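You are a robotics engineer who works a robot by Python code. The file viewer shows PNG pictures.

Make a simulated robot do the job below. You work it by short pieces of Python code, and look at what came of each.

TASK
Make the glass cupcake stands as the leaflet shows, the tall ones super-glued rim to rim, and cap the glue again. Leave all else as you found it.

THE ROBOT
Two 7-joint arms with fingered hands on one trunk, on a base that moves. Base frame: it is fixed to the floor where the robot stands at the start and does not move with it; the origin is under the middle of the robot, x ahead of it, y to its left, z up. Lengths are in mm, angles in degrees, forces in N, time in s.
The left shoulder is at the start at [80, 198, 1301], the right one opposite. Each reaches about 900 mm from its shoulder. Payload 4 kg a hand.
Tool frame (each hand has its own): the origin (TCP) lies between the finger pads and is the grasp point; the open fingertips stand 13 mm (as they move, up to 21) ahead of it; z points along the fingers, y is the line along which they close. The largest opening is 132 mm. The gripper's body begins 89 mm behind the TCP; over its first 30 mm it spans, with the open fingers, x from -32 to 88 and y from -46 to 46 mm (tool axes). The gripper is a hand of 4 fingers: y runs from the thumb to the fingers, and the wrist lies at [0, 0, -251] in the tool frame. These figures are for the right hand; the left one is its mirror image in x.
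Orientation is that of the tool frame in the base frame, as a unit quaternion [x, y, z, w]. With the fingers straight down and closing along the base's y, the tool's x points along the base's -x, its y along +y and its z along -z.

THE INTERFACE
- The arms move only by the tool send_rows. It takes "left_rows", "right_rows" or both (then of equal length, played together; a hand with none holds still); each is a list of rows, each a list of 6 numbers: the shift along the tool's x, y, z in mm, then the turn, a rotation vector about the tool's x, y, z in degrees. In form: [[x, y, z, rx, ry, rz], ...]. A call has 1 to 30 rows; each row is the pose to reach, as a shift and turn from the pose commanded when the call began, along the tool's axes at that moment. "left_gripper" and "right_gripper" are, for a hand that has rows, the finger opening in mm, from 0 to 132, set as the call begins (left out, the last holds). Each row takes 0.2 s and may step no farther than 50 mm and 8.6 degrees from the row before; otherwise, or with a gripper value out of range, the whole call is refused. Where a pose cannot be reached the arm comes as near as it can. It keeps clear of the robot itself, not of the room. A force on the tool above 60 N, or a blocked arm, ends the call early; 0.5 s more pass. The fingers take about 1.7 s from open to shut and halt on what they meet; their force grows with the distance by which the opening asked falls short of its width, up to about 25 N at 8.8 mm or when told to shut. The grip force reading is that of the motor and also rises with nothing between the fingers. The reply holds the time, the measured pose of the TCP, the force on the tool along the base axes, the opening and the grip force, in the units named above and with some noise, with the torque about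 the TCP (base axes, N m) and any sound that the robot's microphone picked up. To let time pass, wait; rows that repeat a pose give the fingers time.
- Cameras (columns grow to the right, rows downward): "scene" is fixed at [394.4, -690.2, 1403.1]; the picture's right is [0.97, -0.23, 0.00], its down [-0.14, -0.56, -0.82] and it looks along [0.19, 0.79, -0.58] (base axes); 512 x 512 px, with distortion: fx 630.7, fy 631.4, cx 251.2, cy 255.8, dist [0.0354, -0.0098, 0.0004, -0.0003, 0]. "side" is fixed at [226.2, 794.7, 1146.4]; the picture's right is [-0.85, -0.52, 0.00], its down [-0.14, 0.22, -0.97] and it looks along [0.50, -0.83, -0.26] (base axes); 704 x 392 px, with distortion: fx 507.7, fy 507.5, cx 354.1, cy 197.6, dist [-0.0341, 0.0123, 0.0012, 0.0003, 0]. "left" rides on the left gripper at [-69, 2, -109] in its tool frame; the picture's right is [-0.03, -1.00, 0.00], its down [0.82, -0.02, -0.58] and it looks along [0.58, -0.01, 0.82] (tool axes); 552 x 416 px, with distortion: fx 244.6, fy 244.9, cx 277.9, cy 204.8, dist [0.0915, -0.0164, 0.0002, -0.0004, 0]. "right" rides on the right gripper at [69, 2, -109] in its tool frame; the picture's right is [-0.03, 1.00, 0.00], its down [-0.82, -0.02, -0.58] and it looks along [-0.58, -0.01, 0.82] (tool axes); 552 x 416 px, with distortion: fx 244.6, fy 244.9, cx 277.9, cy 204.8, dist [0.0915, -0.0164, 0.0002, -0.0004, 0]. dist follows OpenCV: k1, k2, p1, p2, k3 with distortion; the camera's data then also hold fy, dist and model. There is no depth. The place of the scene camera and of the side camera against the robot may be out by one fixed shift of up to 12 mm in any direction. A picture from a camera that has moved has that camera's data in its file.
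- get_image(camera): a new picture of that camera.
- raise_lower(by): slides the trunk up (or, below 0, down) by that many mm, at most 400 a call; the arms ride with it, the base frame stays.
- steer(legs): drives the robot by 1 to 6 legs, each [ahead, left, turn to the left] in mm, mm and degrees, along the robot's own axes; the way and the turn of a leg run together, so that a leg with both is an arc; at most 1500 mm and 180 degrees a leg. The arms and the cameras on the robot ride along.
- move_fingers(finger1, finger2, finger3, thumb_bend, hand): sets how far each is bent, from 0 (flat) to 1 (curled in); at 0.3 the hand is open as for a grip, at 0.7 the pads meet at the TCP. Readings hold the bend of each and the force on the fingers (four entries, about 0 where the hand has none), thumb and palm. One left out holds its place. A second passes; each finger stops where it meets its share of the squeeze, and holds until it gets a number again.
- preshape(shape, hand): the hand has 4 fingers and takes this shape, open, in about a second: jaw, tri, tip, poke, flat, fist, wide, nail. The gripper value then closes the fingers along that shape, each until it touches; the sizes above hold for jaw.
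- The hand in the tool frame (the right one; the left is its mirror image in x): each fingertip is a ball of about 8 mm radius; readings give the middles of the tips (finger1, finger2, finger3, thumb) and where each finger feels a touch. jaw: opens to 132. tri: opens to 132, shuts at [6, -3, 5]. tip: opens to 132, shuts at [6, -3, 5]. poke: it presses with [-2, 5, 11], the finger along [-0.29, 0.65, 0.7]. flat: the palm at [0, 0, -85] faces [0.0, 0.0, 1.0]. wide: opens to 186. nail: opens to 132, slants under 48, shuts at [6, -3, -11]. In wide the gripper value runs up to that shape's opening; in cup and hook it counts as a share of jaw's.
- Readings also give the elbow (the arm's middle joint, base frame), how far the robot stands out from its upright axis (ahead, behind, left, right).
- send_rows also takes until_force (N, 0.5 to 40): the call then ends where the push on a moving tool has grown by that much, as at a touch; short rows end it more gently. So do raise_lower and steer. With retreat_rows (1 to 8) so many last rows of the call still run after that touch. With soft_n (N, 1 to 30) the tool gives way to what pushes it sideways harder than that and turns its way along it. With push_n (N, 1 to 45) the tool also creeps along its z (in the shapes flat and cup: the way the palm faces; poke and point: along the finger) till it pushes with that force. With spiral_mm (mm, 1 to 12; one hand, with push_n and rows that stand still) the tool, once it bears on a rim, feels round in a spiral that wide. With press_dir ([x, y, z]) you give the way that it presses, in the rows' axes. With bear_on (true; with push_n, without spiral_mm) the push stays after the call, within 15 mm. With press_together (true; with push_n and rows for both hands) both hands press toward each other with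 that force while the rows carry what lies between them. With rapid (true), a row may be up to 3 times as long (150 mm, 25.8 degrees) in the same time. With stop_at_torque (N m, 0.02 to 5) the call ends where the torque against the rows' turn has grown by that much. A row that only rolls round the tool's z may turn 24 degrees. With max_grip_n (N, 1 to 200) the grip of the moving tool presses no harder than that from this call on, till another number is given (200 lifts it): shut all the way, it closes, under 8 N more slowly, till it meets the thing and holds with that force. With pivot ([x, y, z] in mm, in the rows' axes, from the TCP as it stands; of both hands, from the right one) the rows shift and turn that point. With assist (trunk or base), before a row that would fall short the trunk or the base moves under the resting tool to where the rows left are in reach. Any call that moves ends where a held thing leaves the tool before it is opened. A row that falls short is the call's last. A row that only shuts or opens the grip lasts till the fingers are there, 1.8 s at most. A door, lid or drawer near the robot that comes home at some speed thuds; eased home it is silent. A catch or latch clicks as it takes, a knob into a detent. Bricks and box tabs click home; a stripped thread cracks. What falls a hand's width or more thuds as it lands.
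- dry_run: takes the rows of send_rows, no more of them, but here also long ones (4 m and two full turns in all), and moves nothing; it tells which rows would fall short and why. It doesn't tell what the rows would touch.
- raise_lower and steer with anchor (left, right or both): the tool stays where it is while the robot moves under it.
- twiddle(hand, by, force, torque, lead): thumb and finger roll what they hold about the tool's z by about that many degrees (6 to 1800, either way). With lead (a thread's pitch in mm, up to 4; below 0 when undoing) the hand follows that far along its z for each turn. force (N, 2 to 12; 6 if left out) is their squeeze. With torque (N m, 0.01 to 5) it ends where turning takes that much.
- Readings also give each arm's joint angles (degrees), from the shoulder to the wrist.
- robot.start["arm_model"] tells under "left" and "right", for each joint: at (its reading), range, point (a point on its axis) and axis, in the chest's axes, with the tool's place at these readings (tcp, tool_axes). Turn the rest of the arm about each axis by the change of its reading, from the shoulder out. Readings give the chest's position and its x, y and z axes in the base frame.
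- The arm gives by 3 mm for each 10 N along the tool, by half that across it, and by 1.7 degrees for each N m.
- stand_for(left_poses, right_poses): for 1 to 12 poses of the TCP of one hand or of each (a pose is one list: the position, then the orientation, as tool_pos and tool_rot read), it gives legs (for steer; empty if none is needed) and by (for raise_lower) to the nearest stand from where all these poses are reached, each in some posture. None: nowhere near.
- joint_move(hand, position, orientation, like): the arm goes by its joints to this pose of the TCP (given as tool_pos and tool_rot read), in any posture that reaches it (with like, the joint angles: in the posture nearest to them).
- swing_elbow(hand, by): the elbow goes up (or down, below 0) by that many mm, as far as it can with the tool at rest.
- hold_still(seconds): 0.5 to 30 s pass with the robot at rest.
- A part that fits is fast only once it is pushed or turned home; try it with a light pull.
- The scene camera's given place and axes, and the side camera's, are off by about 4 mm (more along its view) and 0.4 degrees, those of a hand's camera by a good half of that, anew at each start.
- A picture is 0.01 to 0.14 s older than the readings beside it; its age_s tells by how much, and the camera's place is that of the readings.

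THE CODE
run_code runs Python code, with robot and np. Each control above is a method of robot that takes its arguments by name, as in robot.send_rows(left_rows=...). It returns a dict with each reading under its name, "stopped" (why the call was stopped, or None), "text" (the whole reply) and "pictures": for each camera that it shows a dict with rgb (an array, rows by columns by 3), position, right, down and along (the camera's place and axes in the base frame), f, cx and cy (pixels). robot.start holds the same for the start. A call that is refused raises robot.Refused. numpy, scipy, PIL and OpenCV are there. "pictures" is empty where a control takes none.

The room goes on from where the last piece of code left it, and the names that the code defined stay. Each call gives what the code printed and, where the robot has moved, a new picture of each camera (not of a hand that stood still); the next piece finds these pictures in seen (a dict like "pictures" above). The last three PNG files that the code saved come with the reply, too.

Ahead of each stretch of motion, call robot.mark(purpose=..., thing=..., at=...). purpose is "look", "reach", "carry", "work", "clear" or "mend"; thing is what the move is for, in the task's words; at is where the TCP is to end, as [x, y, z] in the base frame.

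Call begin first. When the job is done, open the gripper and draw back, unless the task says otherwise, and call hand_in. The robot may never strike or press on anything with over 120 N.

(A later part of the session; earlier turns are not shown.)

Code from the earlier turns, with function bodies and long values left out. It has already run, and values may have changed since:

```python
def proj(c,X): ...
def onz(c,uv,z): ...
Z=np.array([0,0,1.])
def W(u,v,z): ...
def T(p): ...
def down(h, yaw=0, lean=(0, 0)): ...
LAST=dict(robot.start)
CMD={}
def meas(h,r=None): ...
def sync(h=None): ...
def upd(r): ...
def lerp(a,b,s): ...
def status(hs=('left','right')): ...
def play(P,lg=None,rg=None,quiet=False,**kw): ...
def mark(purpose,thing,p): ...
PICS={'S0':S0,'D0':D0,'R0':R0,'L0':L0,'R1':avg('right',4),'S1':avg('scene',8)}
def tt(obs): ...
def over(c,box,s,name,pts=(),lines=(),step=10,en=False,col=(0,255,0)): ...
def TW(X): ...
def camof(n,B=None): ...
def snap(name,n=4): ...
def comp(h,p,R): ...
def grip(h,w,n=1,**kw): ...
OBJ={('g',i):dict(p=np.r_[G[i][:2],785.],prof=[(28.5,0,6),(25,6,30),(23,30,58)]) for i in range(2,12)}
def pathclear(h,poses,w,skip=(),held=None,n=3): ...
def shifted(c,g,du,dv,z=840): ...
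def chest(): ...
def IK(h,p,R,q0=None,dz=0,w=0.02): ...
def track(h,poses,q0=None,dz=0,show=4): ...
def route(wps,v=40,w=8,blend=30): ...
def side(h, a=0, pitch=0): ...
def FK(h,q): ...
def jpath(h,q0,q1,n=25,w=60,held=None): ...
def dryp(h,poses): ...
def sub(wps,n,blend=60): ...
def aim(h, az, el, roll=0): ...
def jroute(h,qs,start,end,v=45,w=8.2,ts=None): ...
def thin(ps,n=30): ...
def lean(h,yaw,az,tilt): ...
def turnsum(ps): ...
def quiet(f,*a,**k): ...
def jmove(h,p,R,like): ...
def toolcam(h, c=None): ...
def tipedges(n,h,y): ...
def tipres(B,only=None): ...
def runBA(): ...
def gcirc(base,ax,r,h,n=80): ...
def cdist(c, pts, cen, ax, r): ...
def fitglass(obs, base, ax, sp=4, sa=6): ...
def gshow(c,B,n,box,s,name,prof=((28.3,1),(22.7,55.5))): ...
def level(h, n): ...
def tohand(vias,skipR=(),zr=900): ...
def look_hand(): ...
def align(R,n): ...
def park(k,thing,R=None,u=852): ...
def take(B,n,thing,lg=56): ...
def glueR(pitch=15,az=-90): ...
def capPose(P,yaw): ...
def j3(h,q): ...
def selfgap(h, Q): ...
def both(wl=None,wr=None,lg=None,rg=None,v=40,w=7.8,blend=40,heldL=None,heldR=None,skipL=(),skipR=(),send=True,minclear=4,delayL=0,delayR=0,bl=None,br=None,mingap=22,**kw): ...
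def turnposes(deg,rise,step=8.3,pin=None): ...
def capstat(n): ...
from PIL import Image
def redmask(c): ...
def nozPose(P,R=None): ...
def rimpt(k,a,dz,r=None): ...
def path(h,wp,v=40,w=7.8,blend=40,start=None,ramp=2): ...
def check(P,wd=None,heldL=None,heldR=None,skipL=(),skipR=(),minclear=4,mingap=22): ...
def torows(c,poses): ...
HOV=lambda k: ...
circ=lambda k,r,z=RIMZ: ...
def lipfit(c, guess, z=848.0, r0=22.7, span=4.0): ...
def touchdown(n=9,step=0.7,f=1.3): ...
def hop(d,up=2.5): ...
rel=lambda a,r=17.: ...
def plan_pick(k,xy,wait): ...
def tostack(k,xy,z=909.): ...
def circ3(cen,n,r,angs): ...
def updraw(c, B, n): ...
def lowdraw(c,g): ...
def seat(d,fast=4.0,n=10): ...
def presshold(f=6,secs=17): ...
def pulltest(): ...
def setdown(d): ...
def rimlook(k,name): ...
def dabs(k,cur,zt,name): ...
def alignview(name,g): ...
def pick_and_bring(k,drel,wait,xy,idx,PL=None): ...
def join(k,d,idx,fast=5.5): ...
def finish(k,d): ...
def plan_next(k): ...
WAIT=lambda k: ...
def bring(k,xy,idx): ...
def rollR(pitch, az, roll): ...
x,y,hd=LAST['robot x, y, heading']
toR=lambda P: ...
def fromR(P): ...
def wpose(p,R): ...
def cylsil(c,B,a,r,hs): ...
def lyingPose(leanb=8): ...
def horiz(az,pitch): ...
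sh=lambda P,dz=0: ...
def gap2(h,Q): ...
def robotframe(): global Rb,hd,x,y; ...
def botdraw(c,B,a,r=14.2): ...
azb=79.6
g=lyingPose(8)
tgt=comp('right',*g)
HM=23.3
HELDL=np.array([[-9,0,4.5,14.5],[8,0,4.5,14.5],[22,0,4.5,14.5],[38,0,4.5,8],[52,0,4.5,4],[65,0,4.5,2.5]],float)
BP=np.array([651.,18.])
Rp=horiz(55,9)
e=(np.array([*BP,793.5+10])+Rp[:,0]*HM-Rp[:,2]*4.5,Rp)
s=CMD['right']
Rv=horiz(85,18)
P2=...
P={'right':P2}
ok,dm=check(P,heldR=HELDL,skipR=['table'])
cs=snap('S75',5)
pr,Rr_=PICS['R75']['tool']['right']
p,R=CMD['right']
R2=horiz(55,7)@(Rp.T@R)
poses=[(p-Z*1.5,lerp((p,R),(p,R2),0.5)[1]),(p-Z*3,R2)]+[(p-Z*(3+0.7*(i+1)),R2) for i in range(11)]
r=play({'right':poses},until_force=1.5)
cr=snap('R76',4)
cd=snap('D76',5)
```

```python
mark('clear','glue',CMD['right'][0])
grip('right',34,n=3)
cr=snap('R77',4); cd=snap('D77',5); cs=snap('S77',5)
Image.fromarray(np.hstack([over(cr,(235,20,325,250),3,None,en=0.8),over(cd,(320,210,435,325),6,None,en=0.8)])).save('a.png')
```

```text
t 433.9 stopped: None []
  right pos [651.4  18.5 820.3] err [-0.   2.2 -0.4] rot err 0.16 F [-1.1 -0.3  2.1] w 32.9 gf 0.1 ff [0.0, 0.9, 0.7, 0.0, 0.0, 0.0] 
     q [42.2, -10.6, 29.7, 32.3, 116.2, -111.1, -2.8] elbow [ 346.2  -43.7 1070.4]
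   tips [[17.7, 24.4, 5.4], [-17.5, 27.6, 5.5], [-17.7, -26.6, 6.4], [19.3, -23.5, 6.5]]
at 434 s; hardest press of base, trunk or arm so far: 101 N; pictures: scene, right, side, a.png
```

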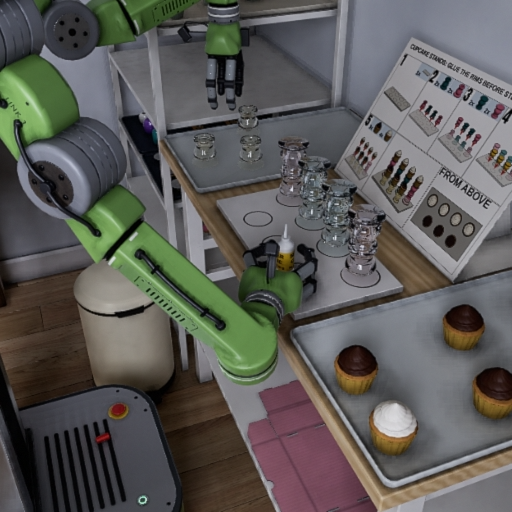

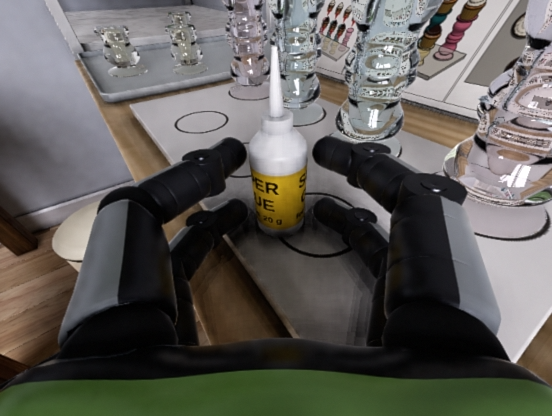

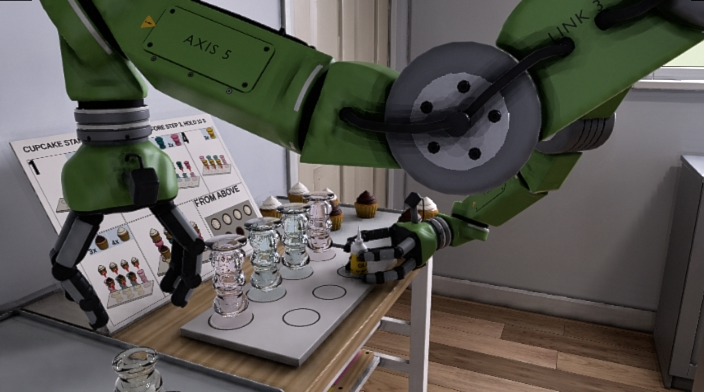

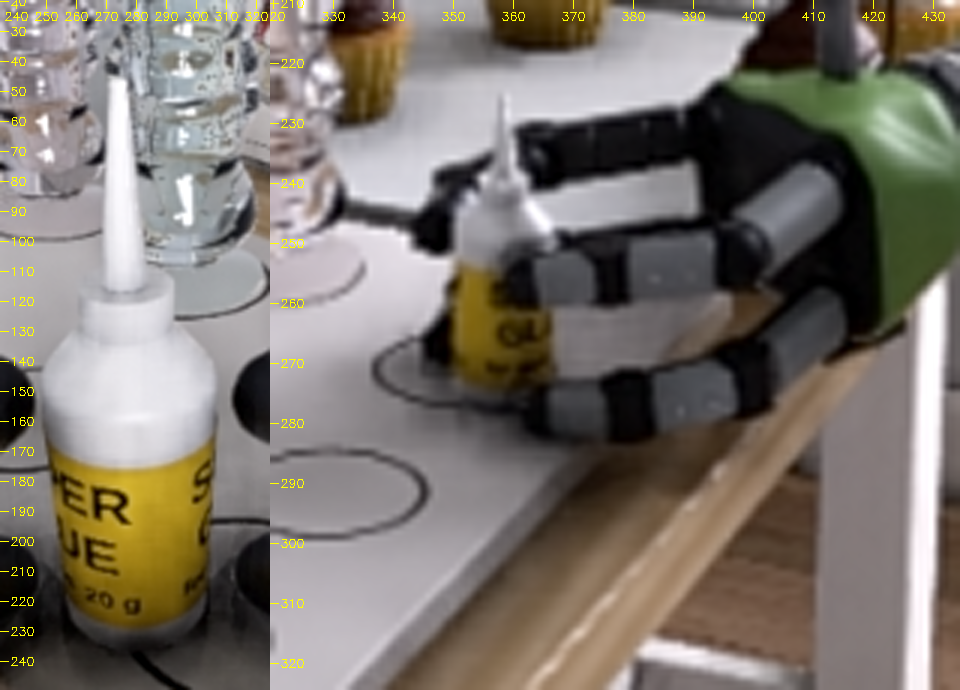

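```python
c=camof('R73'); print(T(c['position']))
Image.fromarray(np.hstack([over(c,(84,68,114,98),22,None,en=0.7),over(cs,(87,422,117,452),22,None,en=0.7)])).save('a.png')
f=c['f32']; print(np.round(f[77:89,91:108,0]).astype(int))
bt,res=tt([(cr,(274.2,45.3)),(cd,(358.4,225.3)),(cs,(286.2,224.3))]); print('nozzle tip',bt,res)
```

```text
[665.6 292.6 971. ]
[[ 17   4   4   6  14  26  33  36  42  44  38  24  13   6   6  29  50]
 [ 34  11   8  16  28  38  44  51  60  68  64  47  27  12   4  15  39]
 [ 53  31  24  32  43  53  63  72  82  83  87  78  52  25   9   6  26]
 [ 52  45  48  55  64  75  84  89  98 108 122 127 109  61  23   8  18]
 [ 54  63  76  84  89  97 105 117 133 147 164 180 178 119  55  20  11]
 [ 71  85  95 104 111 123 138 157 177 191 197 191 172 134  81  33  11]
 [ 92  99 112 128 142 158 180 196 199 187 170 151 135 123  79  31  10]
 [109 117 137 159 180 194 192 180 160 141 130 118 116 115  84  38   9]
 [104 117 142 169 170 158 140 122  97  82  92  94  94 100  92  61  21]
 [ 80  96 105 121 120 105  74  56  41  30  48  75  81  89  89  84  41]
 [ 51  80  85  90  87  80  52  25  15  10  25  64  82  86  86  89  67]
 [ 28  61  79  79  74  73  64  34  11   7  10  43  87  93  91  93  84]]
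nozzle tip [653.7  17.7 882.4] [0.7 0.7 0.1]
at 434 s; hardest press of base, trunk or arm so far: 101 N; pictures: a.png
```

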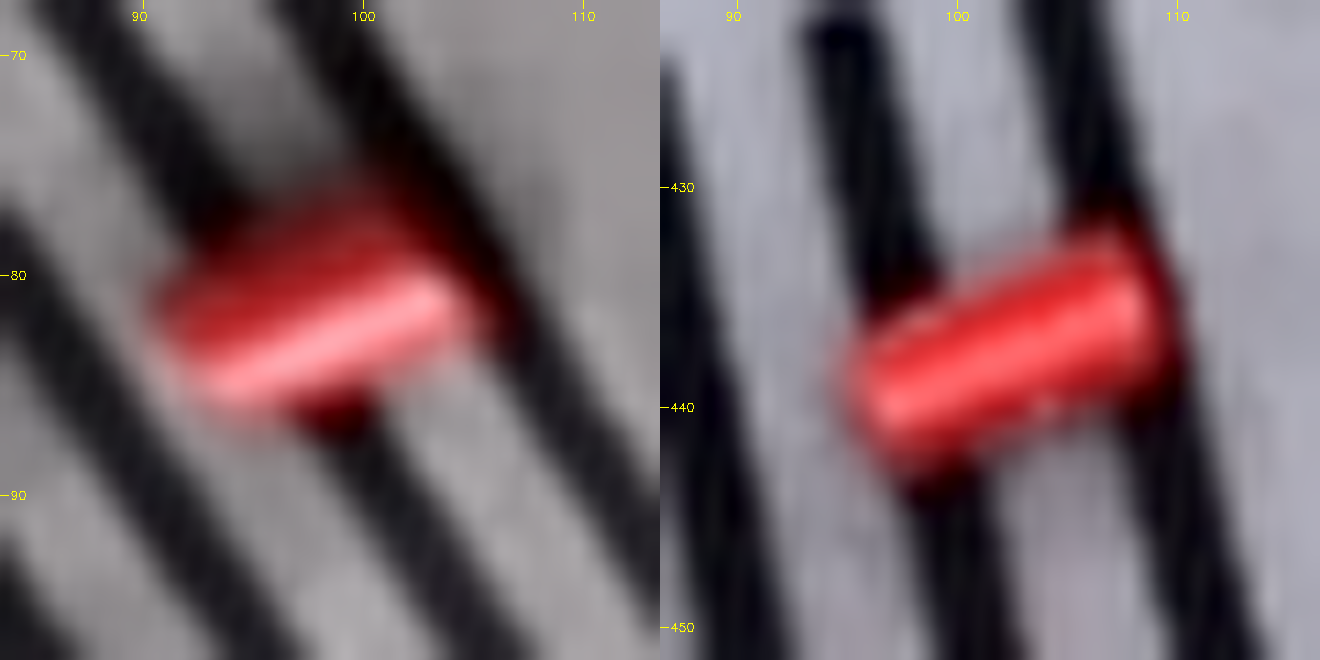

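```python
OBJ[('b',0)]={'p':np.array([653.5,17.7,793.5]),'prof':[(14.5,0,52),(10,52,58),(7,58,66),(3.3,66,89)]}
p,R=CMD['right']; back=-np.array([np.cos(np.radians(55)),np.sin(np.radians(55)),0])
PR=[(p+Z*2,R),(p+Z*4,R),(p+Z*5,R)]+path('right',[(p+Z*8+back*45,R),(p+Z*30+back*75,R)],start=(p+Z*5,R),v=22,blend=15)
P={'right':PR}; ok,dm=check(P,wd={'right':50},skipR=['table']); assert ok
mark('clear','glue',PR[-1][0])
r=play(P,rg=50)
mark('mend','glue cap',np.array([106,247,275.]))
r=upd(robot.steer(legs=[[-230,0,0]])); sync('left'); sync('right'); status(); robotframe(); print(x,y,hd,LAST['chest position'],LAST['trunk travel left (down, up)'],LAST['stands out'],[l for l in r['text'].split('\n') if 'heard' in l or 'bump' in l])
cs=snap('S78',4)
```

```text
right 9 rows [(9.0, ('b', 0)), (47.3, ('g', 1)), (50.2, ('c', 'C1'))] column gap 84 end q [  57.  -14.   38.   32.  119. -131.   11.]
hand to hand min 354.0 at row 2 end 415.0
['every row is in reach']
t 436.2 stopped: None []
  right pos [607.4 -44.3 850.2] err [-1.   0.8 -0.5] rot err 0.11 F [-0.8 -0.9  0.6] w 50.8 gf 0.0 ff [0.0, 0.0, 0.0, 0.1, 0.1, 0.0] 
     q [57.1, -14.4, 38.2, 32.5, 119.1, -131.0, 10.6] elbow [ 333.8  -51.2 1081.1]
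t 438.6 stopped: None []
  left pos [471.1 439.7 936.9] err [0. 0. 0.] rot err 0.00 F [ 0.1  0.4 -0.5] w 55.0 gf 0.1 ff [0.0, 0.1, 0.0, 0.0, 0.0, 0.0] 
     q [6.8, -12.2, 53.2, 69.4, 56.1, -142.9, -71.0] elbow [ 176.1  402.9 1114.7]
  right pos [378.1 -45.1 850.1] err [0. 0. 0.] rot err 0.00 F [ 0.8  0.1 -0.5] w 50.8 gf 0.0 ff [0.0, 0.0, 0.0, 0.1, 0.1, 0.0] 
     q [57.2, -14.4, 38.3, 32.5, 119.2, -131.1, 10.7] elbow [ 109.8  -52.8 1077.9]
-31.1 190.7 7.469696550372504 [-31.1, 190.7, 1382.8] [-791.0, 49.0] [538.0, 275.0, 319.0, 506.0] []
at 439 s; hardest press of base, trunk or arm so far: 101 N; pictures: scene, right, left, side
```

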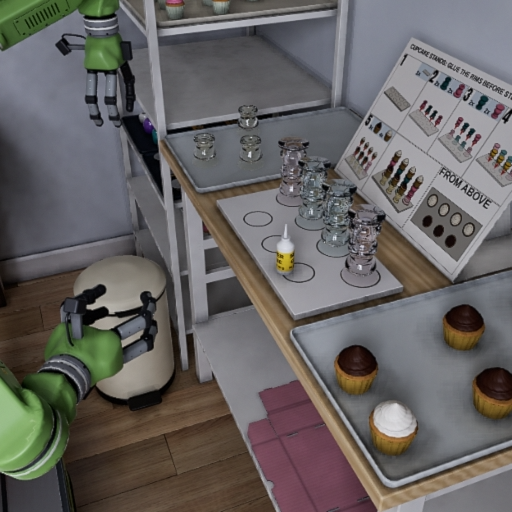

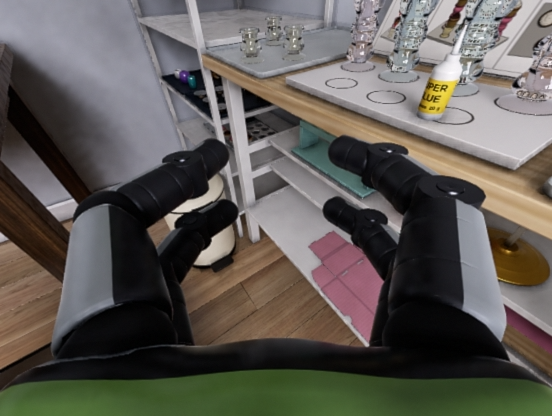

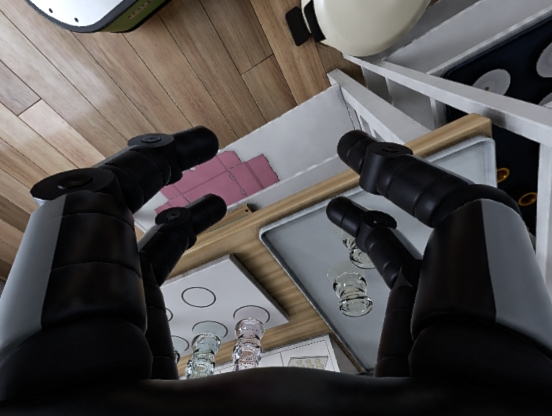

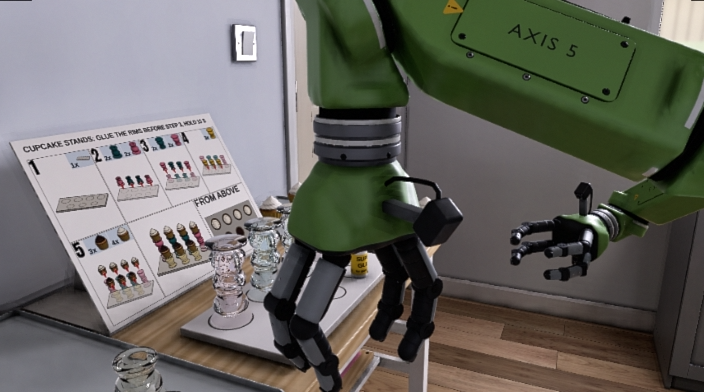

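```python
cr=snap('R78',3)
print('wood table feet',[np.round(T(onz(cr,px,0))) for px in ((68,243),(50,275))],'scene leg',np.round(T(onz(cs,(3,305),0))))
print('top edge (if 750 high)',[np.round(T(onz(cr,px,750))) for px in ((8,50),(15,75),(2,120))])
CAPR=np.array([97.,56.5,257.6]); CAPW=T(fromR(CAPR)); print(CAPW)
hv=(np.r_[CAPW[:2]+[-18,0],269+75+400.],down('right',0.2))
q0=np.array(LAST['right_joint angles']); q1,e1,a1=IK('right',*hv,np.array([-91,-25,29,65,23,-81,24.]),0,w=0.05); print(q1,e1,a1)
Qs=[q0+(q1-q0)*s for s in np.linspace(0,1,9)]
for q in Qs: 
    pp,RRr=FK('right',q); print(np.round(q),np.round(pp),np.round(RRr[:,2],2),round(selfgap('right',[q])[0]),round(gap2('right',[q])[0]))
```

```text
wood table feet [array([ -69., 1100.,    0.]), array([-138.,  939.,    0.])] scene leg [  96. 1172.    0.]
top edge (if 750 high) [array([ 167., 1132.,  750.]), array([191., 793., 750.]), array([181., 485., 750.])]
[ 90.1 249.9 257.6]
[-90.1 -33.9  39.4  75.2  29.5 -96.9  29.5] 0.021372079109125187 0.0016209660858797798
[  57.  -14.   38.   32.  119. -131.   11.] [376. -45. 852.] [ 0.6  0.8 -0.1] 86 62
[  39.  -17.   38.   38.  108. -127.   13.] [360.  49. 823.] [ 0.2  0.9 -0.3] 71 50
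[  20.  -19.   39.   43.   97. -123.   15.] [319. 121. 795.] [-0.1  0.9 -0.4] 57 44
[   2.  -22.   39.   49.   86. -118.   18.] [267. 169. 770.] [-0.4  0.7 -0.6] 47 48
[ -16.  -24.   39.   54.   74. -114.   20.] [216. 195. 750.] [-0.5  0.5 -0.7] 46 62
[ -35.  -27.   39.   59.   63. -110.   22.] [173. 209. 735.] [-0.5  0.2 -0.8] 69 84
[ -53.  -29.   39.   65.   52. -105.   25.] [139. 219. 729.] [-0.4  0.  -0.9] 92 110
[ -72.  -31.   39.   70.   41. -101.   27.] [108. 232. 732.] [-0.2 -0.1 -1. ] 109 136
[-90. -34.  39.  75.  30. -97.  29.] [ 72. 250. 744.] [ 0.  0. -1.] 120 161
at 439 s; hardest press of base, trunk or arm so far: 101 N; pictures: none, as the robot has not moved
```

```python
wps=[FK('right',q) for q in Qs[1:-1]]+[hv]
PR=path('right',wps,blend=20,v=42,w=8.2)
P={'right':PR}; ok,dm=check(P,wd={'right':34}); assert ok
mark('mend','glue cap',np.r_[hv[0][:2],270.])
r=play(P,rg=34); print([l for l in r['text'].split('\n') if 'leant' in l or 'heard' in l]); assert not r['stopped']
print(LAST['chest position'])
dz=-min(400,meas('right')[0][2]-335)
r=upd(robot.raise_lower(by=float(dz))); sync('left'); sync('right'); status(); print(LAST['chest position'],[l for l in r['text'].split('\n') if 'leant' in l or 'heard' in l])
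cr=snap('R79',5)
uv=proj(cr,W(*CAPW))[0].astype(int); print(uv)
over(cr,(uv[0]-40,uv[1]-45,uv[0]+40,uv[1]+45),10,'a.png',en=0.8,pts=proj(cr,W(*CAPW)))
```

```text
right 22 rows [(184.3, 'table'), (227.6, ('b', 0)), (242.6, ('c', 'C1'))] column gap 40 end q [-90. -36.  44.  71.  29. -95.  29.]
hand to hand min 199.0 at row 15 end 313.0
['every row is in reach']
t 444.0 stopped: None []
  right pos [ 73.8 249.9 744.7] err [ 1.7 -0.1  0.7] rot err 0.16 F [0.4 0.3 0.7] w 33.5 gf 0.0 ff [0.0, 0.0, 0.0, 0.0, 0.0, 0.1] 
     q [-90.7, -38.0, 47.5, 69.6, 28.2, -94.5, 29.2] elbow [  75.3  -41.7 1090. ]
[]
[-27.2, 191.4, 1381.5]
t 449.2 stopped: None []
  left pos [472.6 440.5 536. ] err [0. 0. 0.] rot err 0.00 F [ 0.8  0.2 -0.4] w 55.0 gf 0.1 ff [0.0, 0.0, 0.1, 0.1, 0.0, 0.0] 
     q [6.8, -11.8, 52.5, 69.9, 56.3, -143.2, -70.7] elbow [174.7 402.1 715.5]
  right pos [ 73.  248.9 345.3] err [0. 0. 0.] rot err 0.00 F [-1.   1.  -0.1] w 33.5 gf 0.1 ff [0.0, 0.0, 0.0, 0.0, 0.0, 0.0] 
     q [-90.7, -36.5, 44.2, 72.1, 28.7, -95.6, 29.6] elbow [ 75.8 -43.1 683.6]
[-28.9, 191.5, 982.3] []
[279 149]
at 449 s; hardest press of base, trunk or arm so far: 101 N; pictures: scene, right, left, side, a.png
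```

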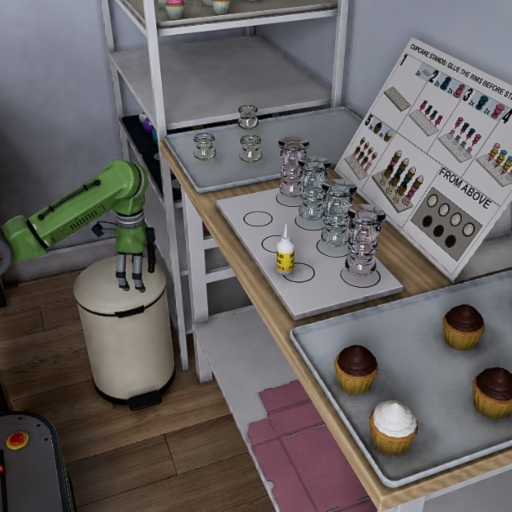

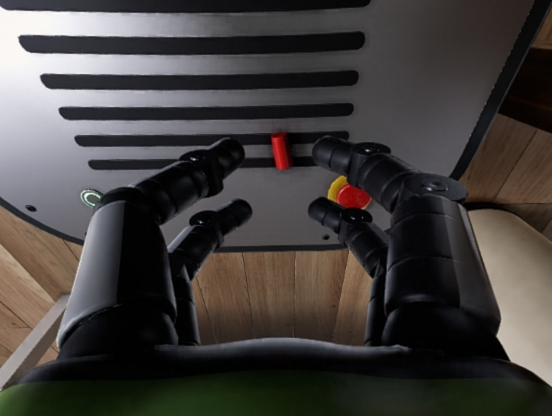

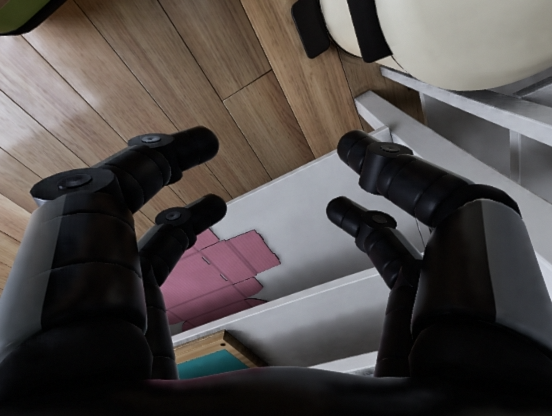

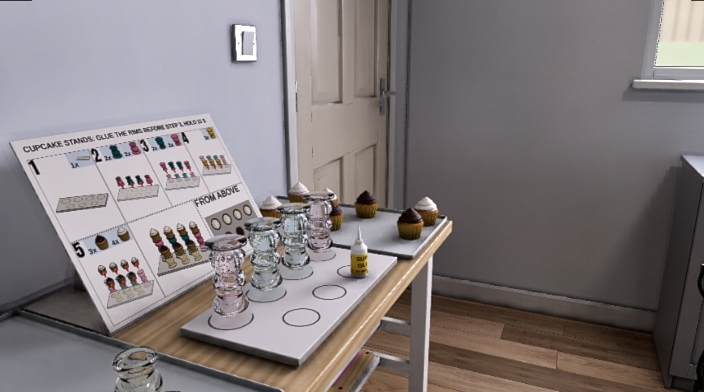

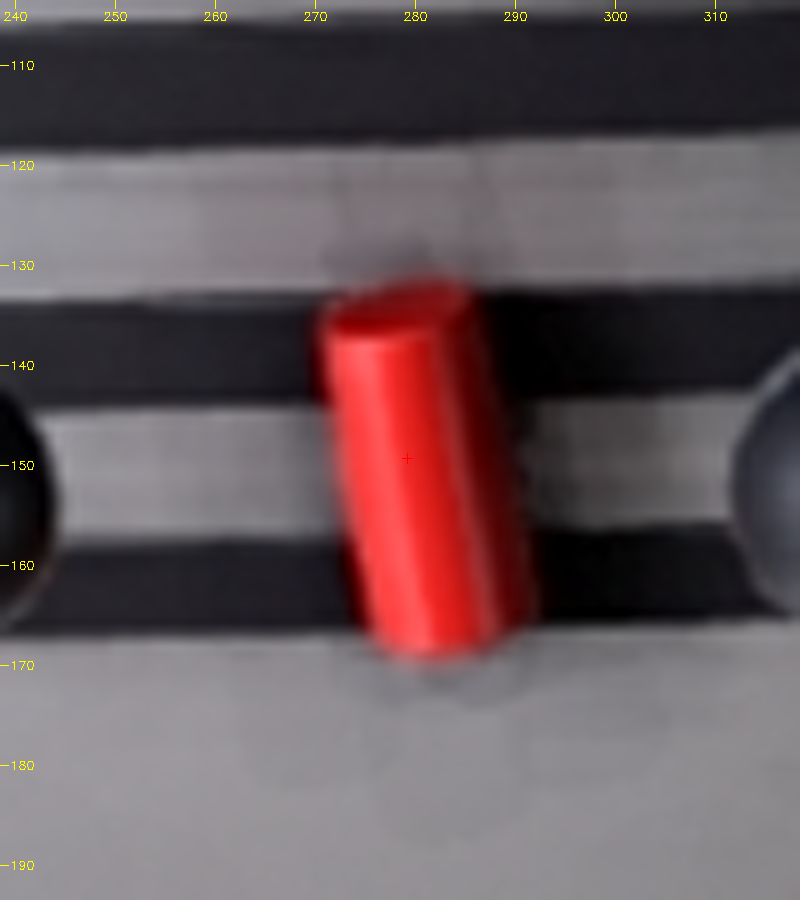

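```python
def capdraw(c,Cc,a,L=29.):
    A=np.arange(0,360,12); cir=lambda h,r:proj(c,TW(circ3b(Cc+a*h,a,r,A)))
    return cylsil(c,Cc-a*L/2,a,7.2,np.arange(0,L+1,2.9))+[cir(-L/2,6.7),cir(L/2,7.2)]
def circ3b(cen,n,r,angs):
    n=n/np.linalg.norm(n); t=np.array([0,0,1.]) if abs(n[2])<0.9 else np.array([1.,0,0]); e1=np.cross(n,t); e1/=np.linalg.norm(e1); e2=np.cross(n,e1); a=np.radians(angs)
    return cen+r*(np.outer(np.cos(a),e1)+np.outer(np.sin(a),e2))
A_=T(onz(cr,(278.2,134.3),257.6)); B_=T(onz(cr,(283.7,165.3),257.6)); print(A_,B_,np.linalg.norm(B_-A_))
ac=(B_-A_)/np.linalg.norm(B_-A_); Cc=A_+ac*14.5; yawc=np.degrees(np.arctan2(ac[1],ac[0])); print(Cc,yawc)
over(cr,(255,115,310,185),12,'a.png',en=0.8,lines=capdraw(cr,Cc,ac))
Rc_=down('right',yawc)
for z in (272,270,268,267,266,265,264,263):
    t=comp('right',np.r_[Cc[:2]-ac[:2]*18,z],Rc_)
    print(z,robot.dry_run(right_rows=torows(CMD['right'],[(t[0]+Z*20,t[1]),t]))['text'].split('\n')[0][:170])
```

```text
[ 77.  249.3 257.6] [105.2 253.6 257.6] 28.527198654898662
[ 91.4 251.5 257.6] 8.715411018051517
272 every row is in reach
270 every row is in reach
268 every row is in reach
267 every row is in reach
266 right hand would fall short: row 2 (row 2: the arm would meet the robot's body; short by 4.0 mm and 0.0 degrees; no clear posture reaches the last pose from here; it does
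265 right hand would fall short: row 2 (row 2: the arm would meet the robot's body; short by 5.0 mm and 0.0 degrees; no clear posture reaches the last pose from here; it does
264 right hand would fall short: row 2 (row 2: the arm would meet the robot's body; short by 6.0 mm and 0.0 degrees; no clear posture reaches the last pose from here; it does
263 right hand would fall short: row 2 (row 2: the arm would meet the robot's body; short by 6.0 mm and 0.0 degrees; no clear posture reaches the last pose from here; it does
at 449 s; hardest press of base, trunk or arm so far: 101 N; pictures: scene, side, a.png
```

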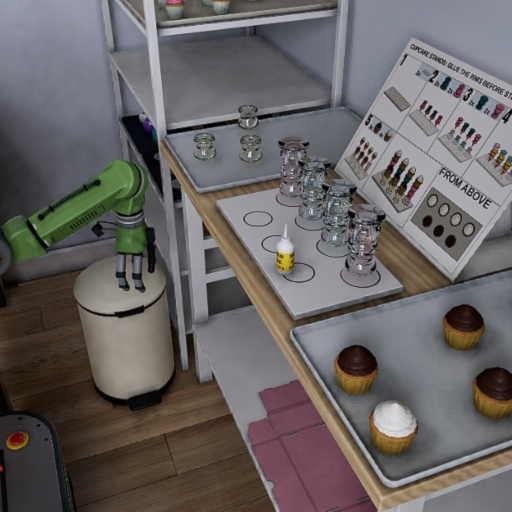

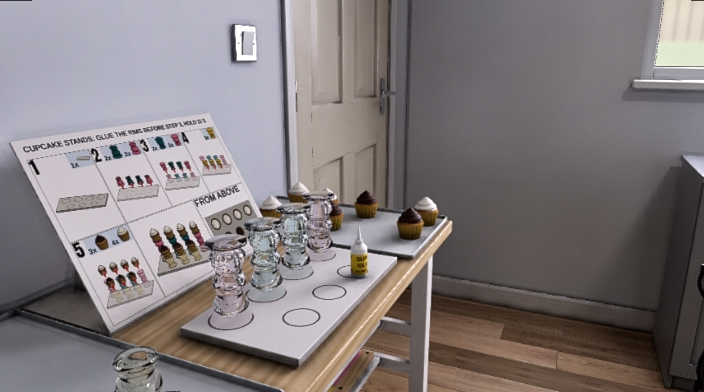

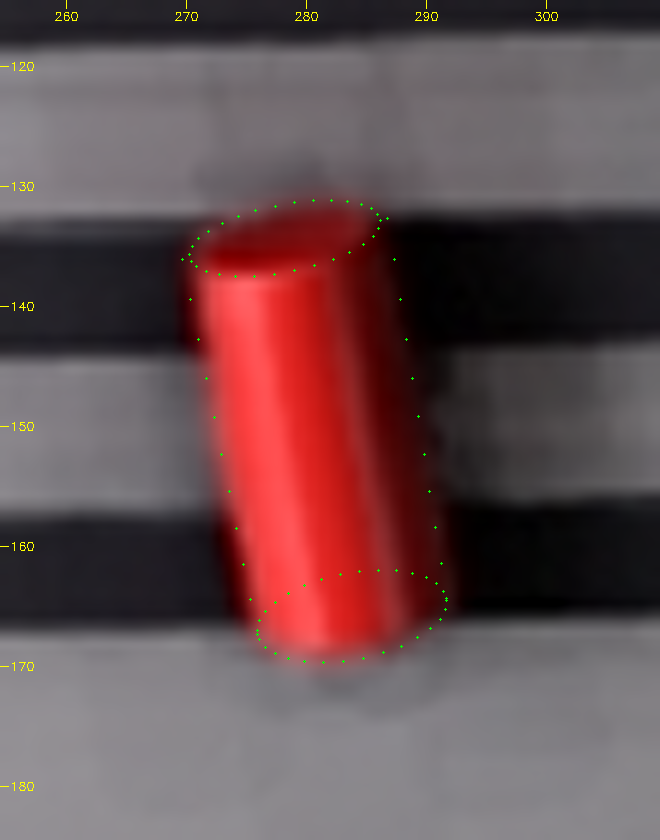

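```python
t=comp('right',np.r_[Cc[:2]-ac[:2]*(18+1.5),268.5],Rc_)
PR=path('right',[(t[0]+Z*30,t[1]),t],v=18,blend=12)
r=play({'right':PR},rg=27); print([l for l in r['text'].split('\n') if 'leant' in l or 'heard' in l or 'short' in l],LAST['right_fingertips'])
cr=snap('R80',5)
over(cr,(235,170,325,250),10,'a.png',en=0.8,lines=capdraw(cr,Cc,ac))
```

```text
t 451.1 stopped: None []
  right pos [ 72.2 248.6 268.7] err [0.1 0.  0.2] rot err 0.41 F [-0.3 -0.5 -0.5] w 27.4 gf 0.1 ff [0.1, 0.1, 0.1, 0.1, 0.0, 0.0] 
     q [-90.4, -25.6, 32.7, 60.5, 23.0, -80.4, 15.1] elbow [ 75.6 -22.2 666.9]
[] [[17.7, 22.3, 5.5], [-19.5, 21.9, 5.6], [-18.5, -20.2, 5.1], [19.4, -22.6, 4.7]]
at 451 s; hardest press of base, trunk or arm so far: 101 N; pictures: scene, right, side, a.png
```

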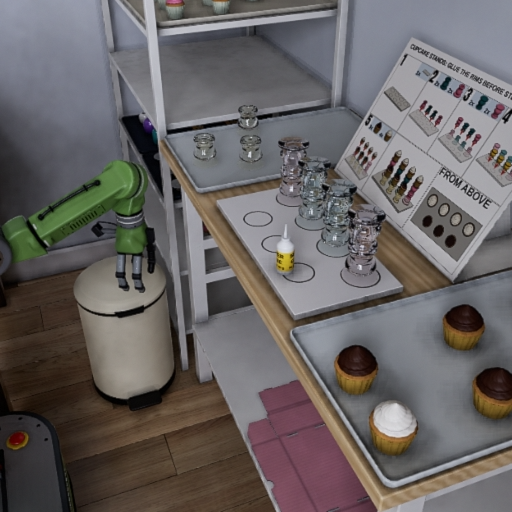

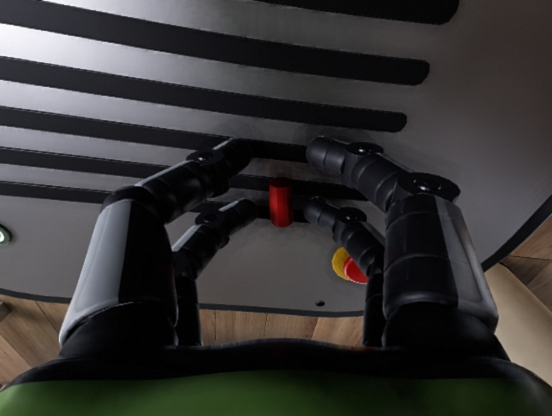

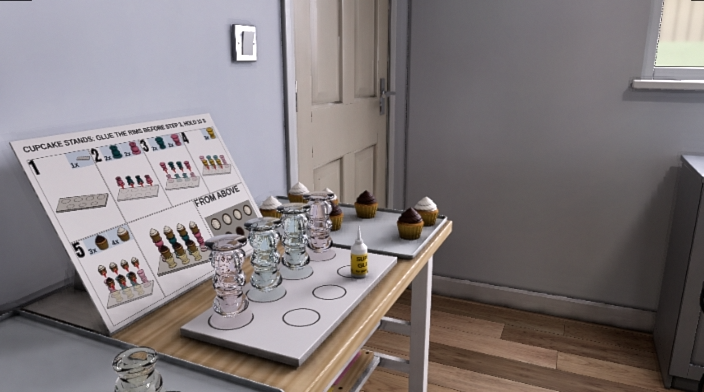

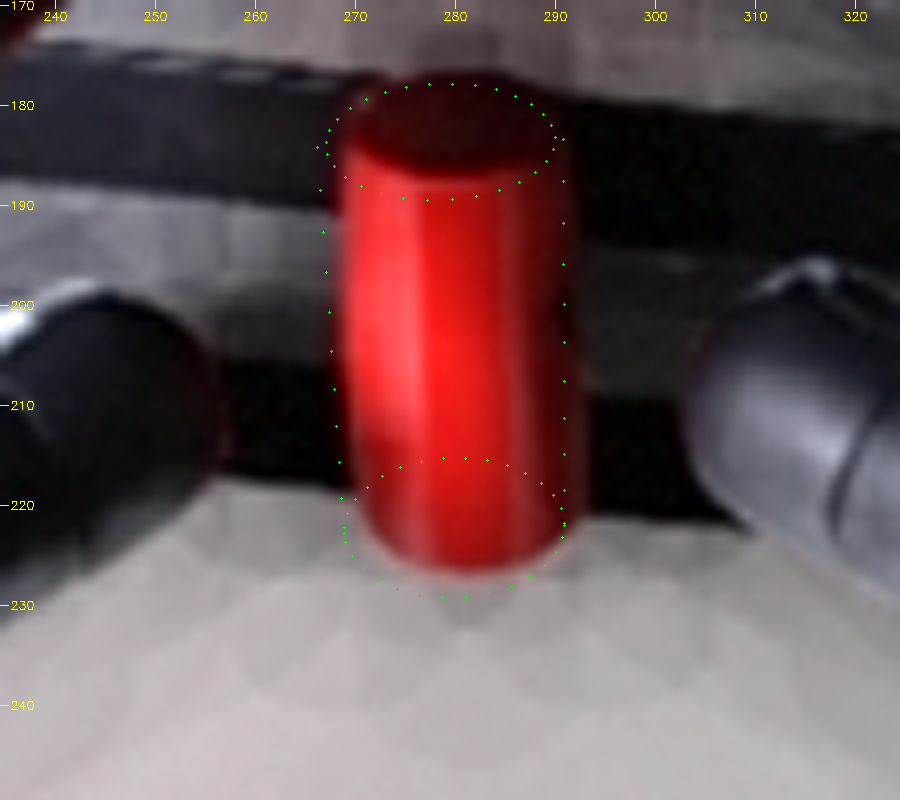

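```python
print(tt([(camof('R79'),(278.2,134.3)),(cr,(279.3,182.0))]))
r=upd(robot.raise_lower(by=-7,until_force=1.5)); sync('left'); sync('right'); status(('right',)); print([l for l in r['text'].split('\n') if 'leant' in l or 'heard' in l or 'short' in l or 'trunk' in l],LAST['right_fingertips'])
cr=snap('R81',5)
over(cr,(235,170,325,250),10,'a.png',en=0.8,lines=capdraw(cr,Cc,ac))
print(robot.dry_run(right_rows=[[0.]*6])['text'].split('\n')[0][:200])
```

```text
(array([ 78.2, 249.6, 253.9]), array([0.3, 0.3]))
t 452.0 stopped: None []
  right pos [ 72.4 248.5 265.3] err [0. 0. 0.] rot err 0.00 F [1.  0.1 0.1] w 27.4 gf 0.0 ff [0.0, 0.1, 0.0, 0.0, 0.0, 0.1] 
     q [-90.5, -25.3, 32.5, 60.2, 22.9, -80.0, 15.0] elbow [ 76.5 -19.1 669.9]
["right hand out of reach, approached as far as the arm can: row 1 (row 1: the arm would meet the robot's body; short by 5.0 mm and 0.0 degrees)", 'trunk travel left (down, up): [-390.0, 450.0]', 'hardest press of base, trunk or arm so far: 101 N'] [[17.7, 22.3, 5.5], [-19.5, 21.9, 5.6], [-18.5, -20.2, 5.1], [19.4, -22.6, 4.7]]
every row is in reach
at 452 s; hardest press of base, trunk or arm so far: 101 N; pictures: scene, side, a.png
```

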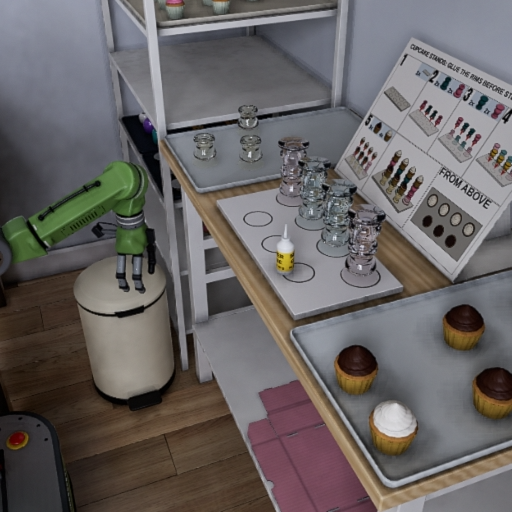

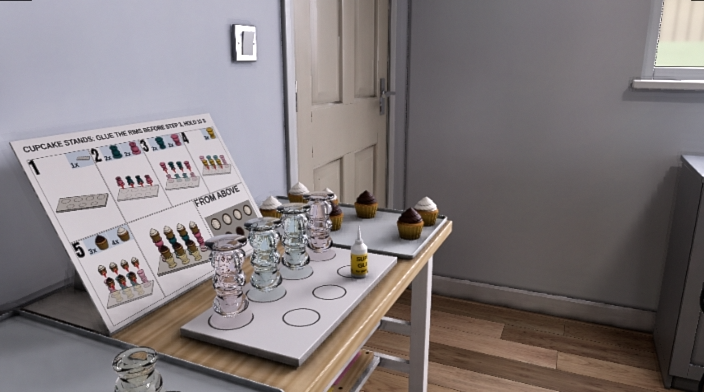

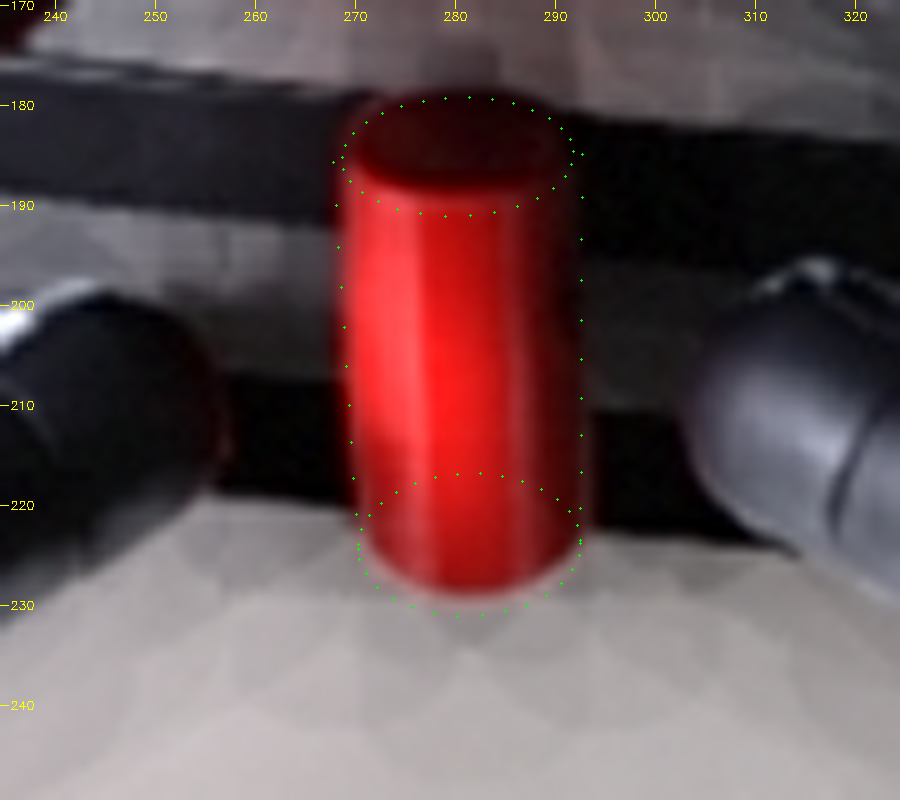

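```python
r=upd(robot.send_rows(right_rows=[[0.]*6]*4,push_n=2)); sync('right'); status(('right',)); print([l for l in r['text'].split('\n') if 'leant' in l or 'heard' in l or 'short' in l or 'mean' in l or 'push' in l],LAST['right_fingertips'])
cr=snap('R82',5)
over(cr,(235,170,325,250),10,'a.png',en=0.8,lines=capdraw(cr,Cc,ac))
```

```text
t 452.7 stopped: None []
  right pos [ 72.6 248.4 265.4] err [0. 0. 0.] rot err 0.00 F [0.1 0.2 0.4] w 27.4 gf 0.0 ff [0.0, 0.1, 0.1, 0.0, 0.0, 0.0] 
     q [-90.5, -25.3, 32.5, 60.3, 22.9, -80.0, 15.0] elbow [ 76.5 -19.1 669.9]
['left_mean force: [0.14, -0.24, -0.2]', 'right_mean force: [-0.29, 0.14, 0.03]', "right hand out of reach, approached as far as the arm can: row 2 (row 2: the arm would meet the robot's body; short by 0.0 mm and 0.0 degrees)"] [[17.7, 22.3, 5.5], [-19.5, 21.9, 5.6], [-18.5, -20.2, 5.1], [19.4, -22.6, 4.7]]
at 453 s; hardest press of base, trunk or arm so far: 101 N; pictures: scene, side, a.png
```

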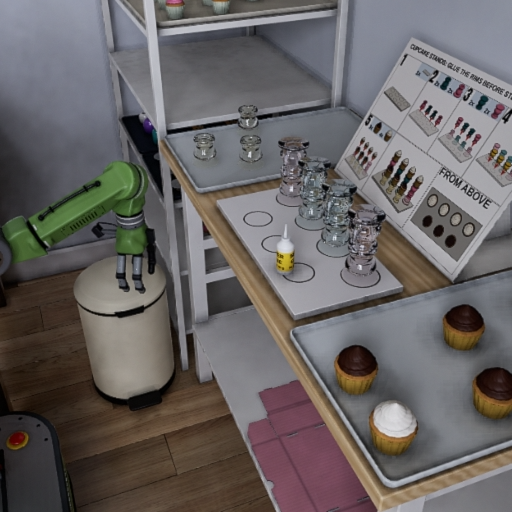

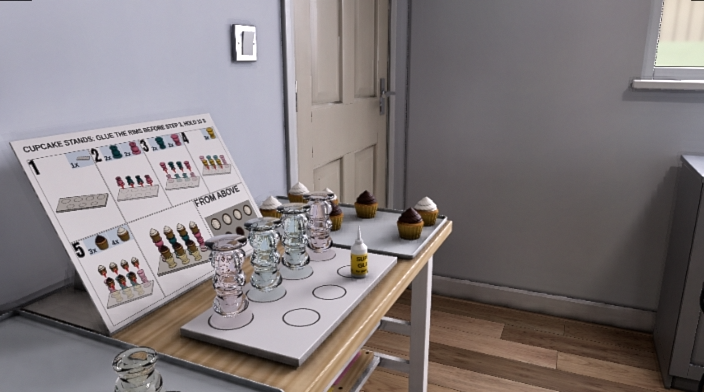

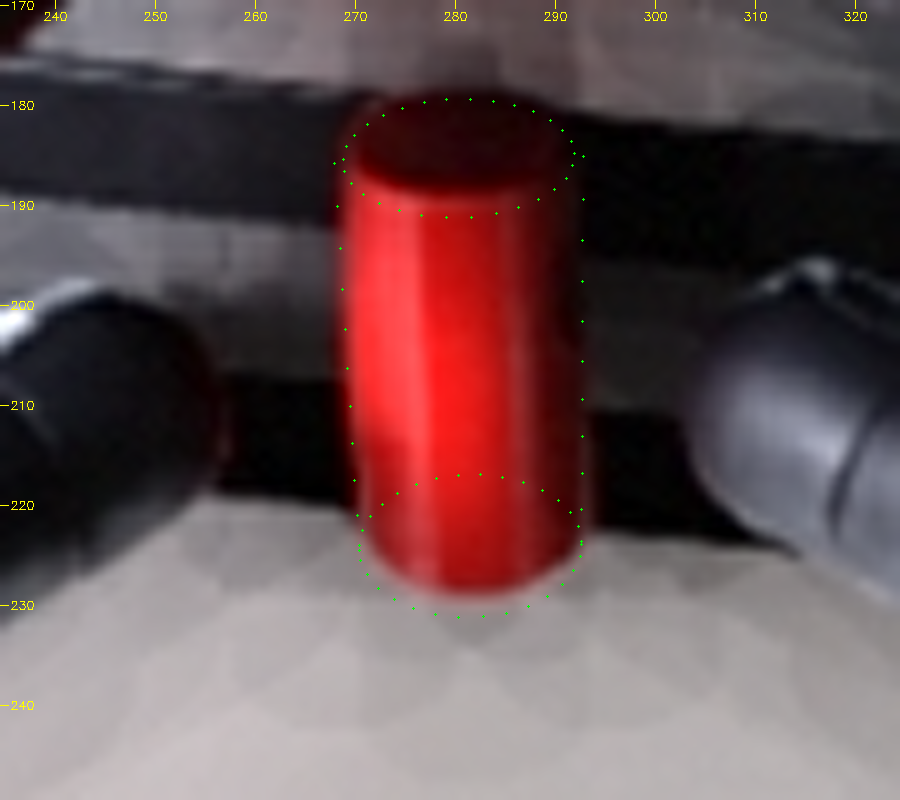

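```python
r=grip('right',0,n=2,max_grip_n=3); print(LAST['right_touch'],[l for l in r['text'].split('\n') if 'leant' in l or 'heard' in l or 'short' in l])
cr=snap('R83',5)
over(cr,(235,170,325,250),10,'a.png',en=0.8,lines=capdraw(cr,Cc,ac))
```

```text
t 454.3 stopped: stopped in row 2 (right hand): the arm was blocked (hand on something outside); the commanded pose is now the measured one []
  right pos [ 72.5 248.6 265.7] err [-0.1  0.2  0.3] rot err 0.00 F [ 0.4 -0.3  1.1] w 1.1 gf 3.0 ff [0.0, 3.4, 3.4, 0.0, 0.1, 0.1] 
     q [-90.5, -25.3, 32.5, 60.3, 22.9, -80.0, 15.0] elbow [ 76.5 -19.1 669.9]
   tips [[18.1, 7.4, 5.2], [-17.3, 11.0, 5.8], [-17.7, -12.7, 5.2], [18.8, -6.6, 5.1]]
[None, [-17.9, 6.5, 10.4], [-17.8, -6.7, 7.6], None] []
at 454 s; hardest press of base, trunk or arm so far: 101 N; pictures: scene, right, side, a.png
```

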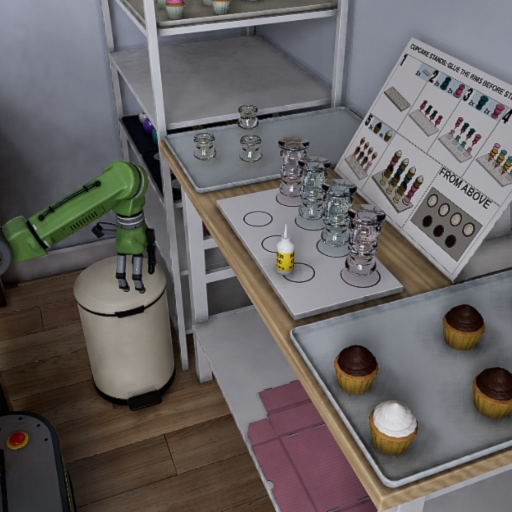

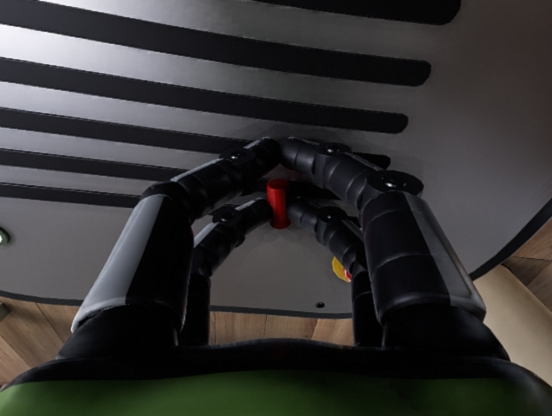

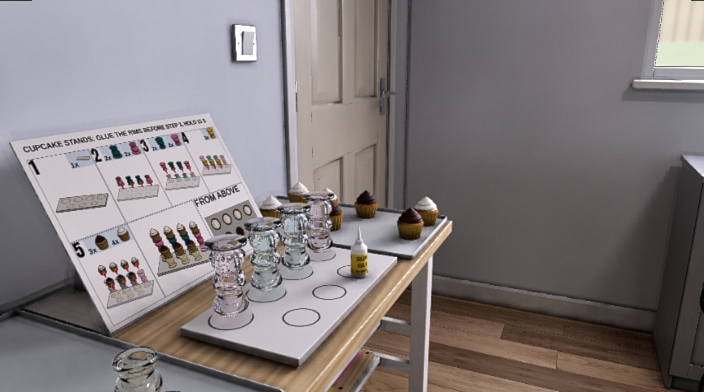

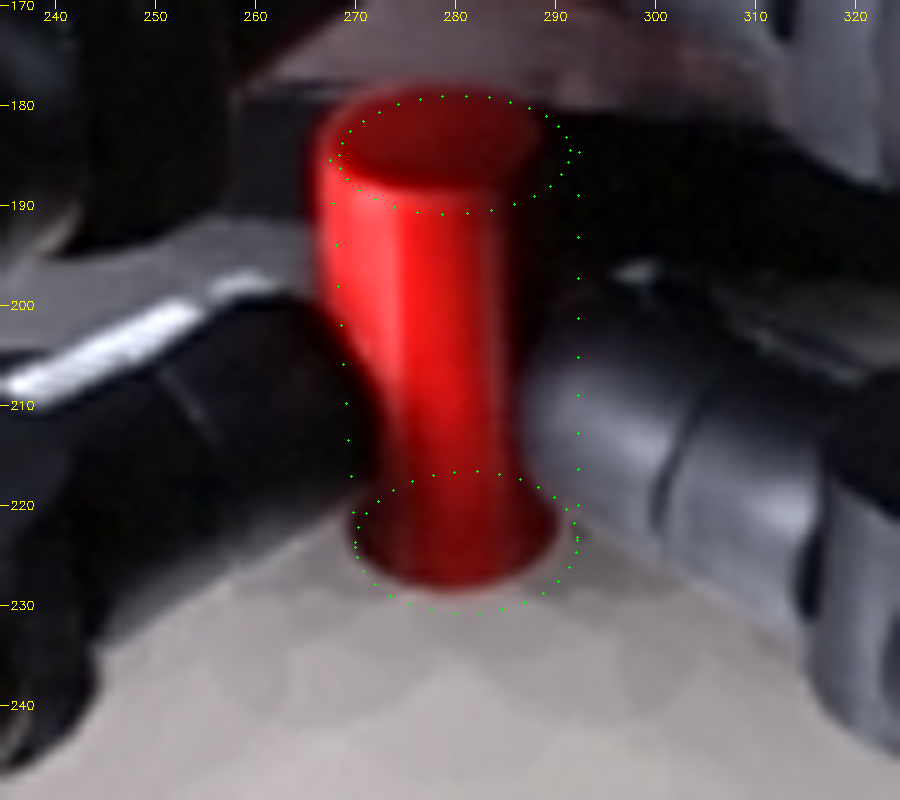

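```python
sync('right'); p,R=CMD['right']
r=play({'right':[(p+Z*z,R) for z in (1.5,4,7,10,12)]}); print(LAST['right_touch'],LAST['right_fingertips'],[l for l in r['text'].split('\n') if 'leant' in l or 'heard' in l or 'short' in l])
c1=snap('R84',5)
r=upd(robot.hold_still(seconds=3)); print(LAST['right_touch'],LAST['right_fingertips'],LAST['right_finger forces'])
c2=snap('R85',5)
Image.fromarray(np.hstack([over(c,(255,170,305,240),10,None,en=0.8) for c in (camof('R83'),c1,c2)])).save('a.png')
```

```text
t 455.8 stopped: None []
  right pos [ 72.1 248.3 279.2] err [-0.4 -0.3  1.5] rot err 0.00 F [0.4 0.5 0.1] w 0.6 gf 3.1 ff [0.1, 3.0, 3.2, 0.0, 0.1, 0.0] 
     q [-90.5, -27.3, 34.5, 62.4, 23.9, -82.7, 16.0] elbow [ 74.6 -22.8 673.1]
[None, [-18.1, 5.4, 8.8], [-18.0, -6.7, 8.5], None] [[18.1, 7.4, 5.2], [-17.3, 11.0, 5.8], [-18.2, -11.9, 5.6], [18.8, -6.6, 5.1]] []
[None, [-18.7, 4.2, 8.2], [-18.1, -6.6, 9.1], None] [[18.1, 7.4, 5.2], [-17.3, 11.0, 5.8], [-18.2, -11.9, 5.6], [18.8, -6.6, 5.1]] [0.0, 3.0, 3.1, 0.0, 0.0, 0.1]
at 459 s; hardest press of base, trunk or arm so far: 101 N; pictures: scene, right, side, a.png
```

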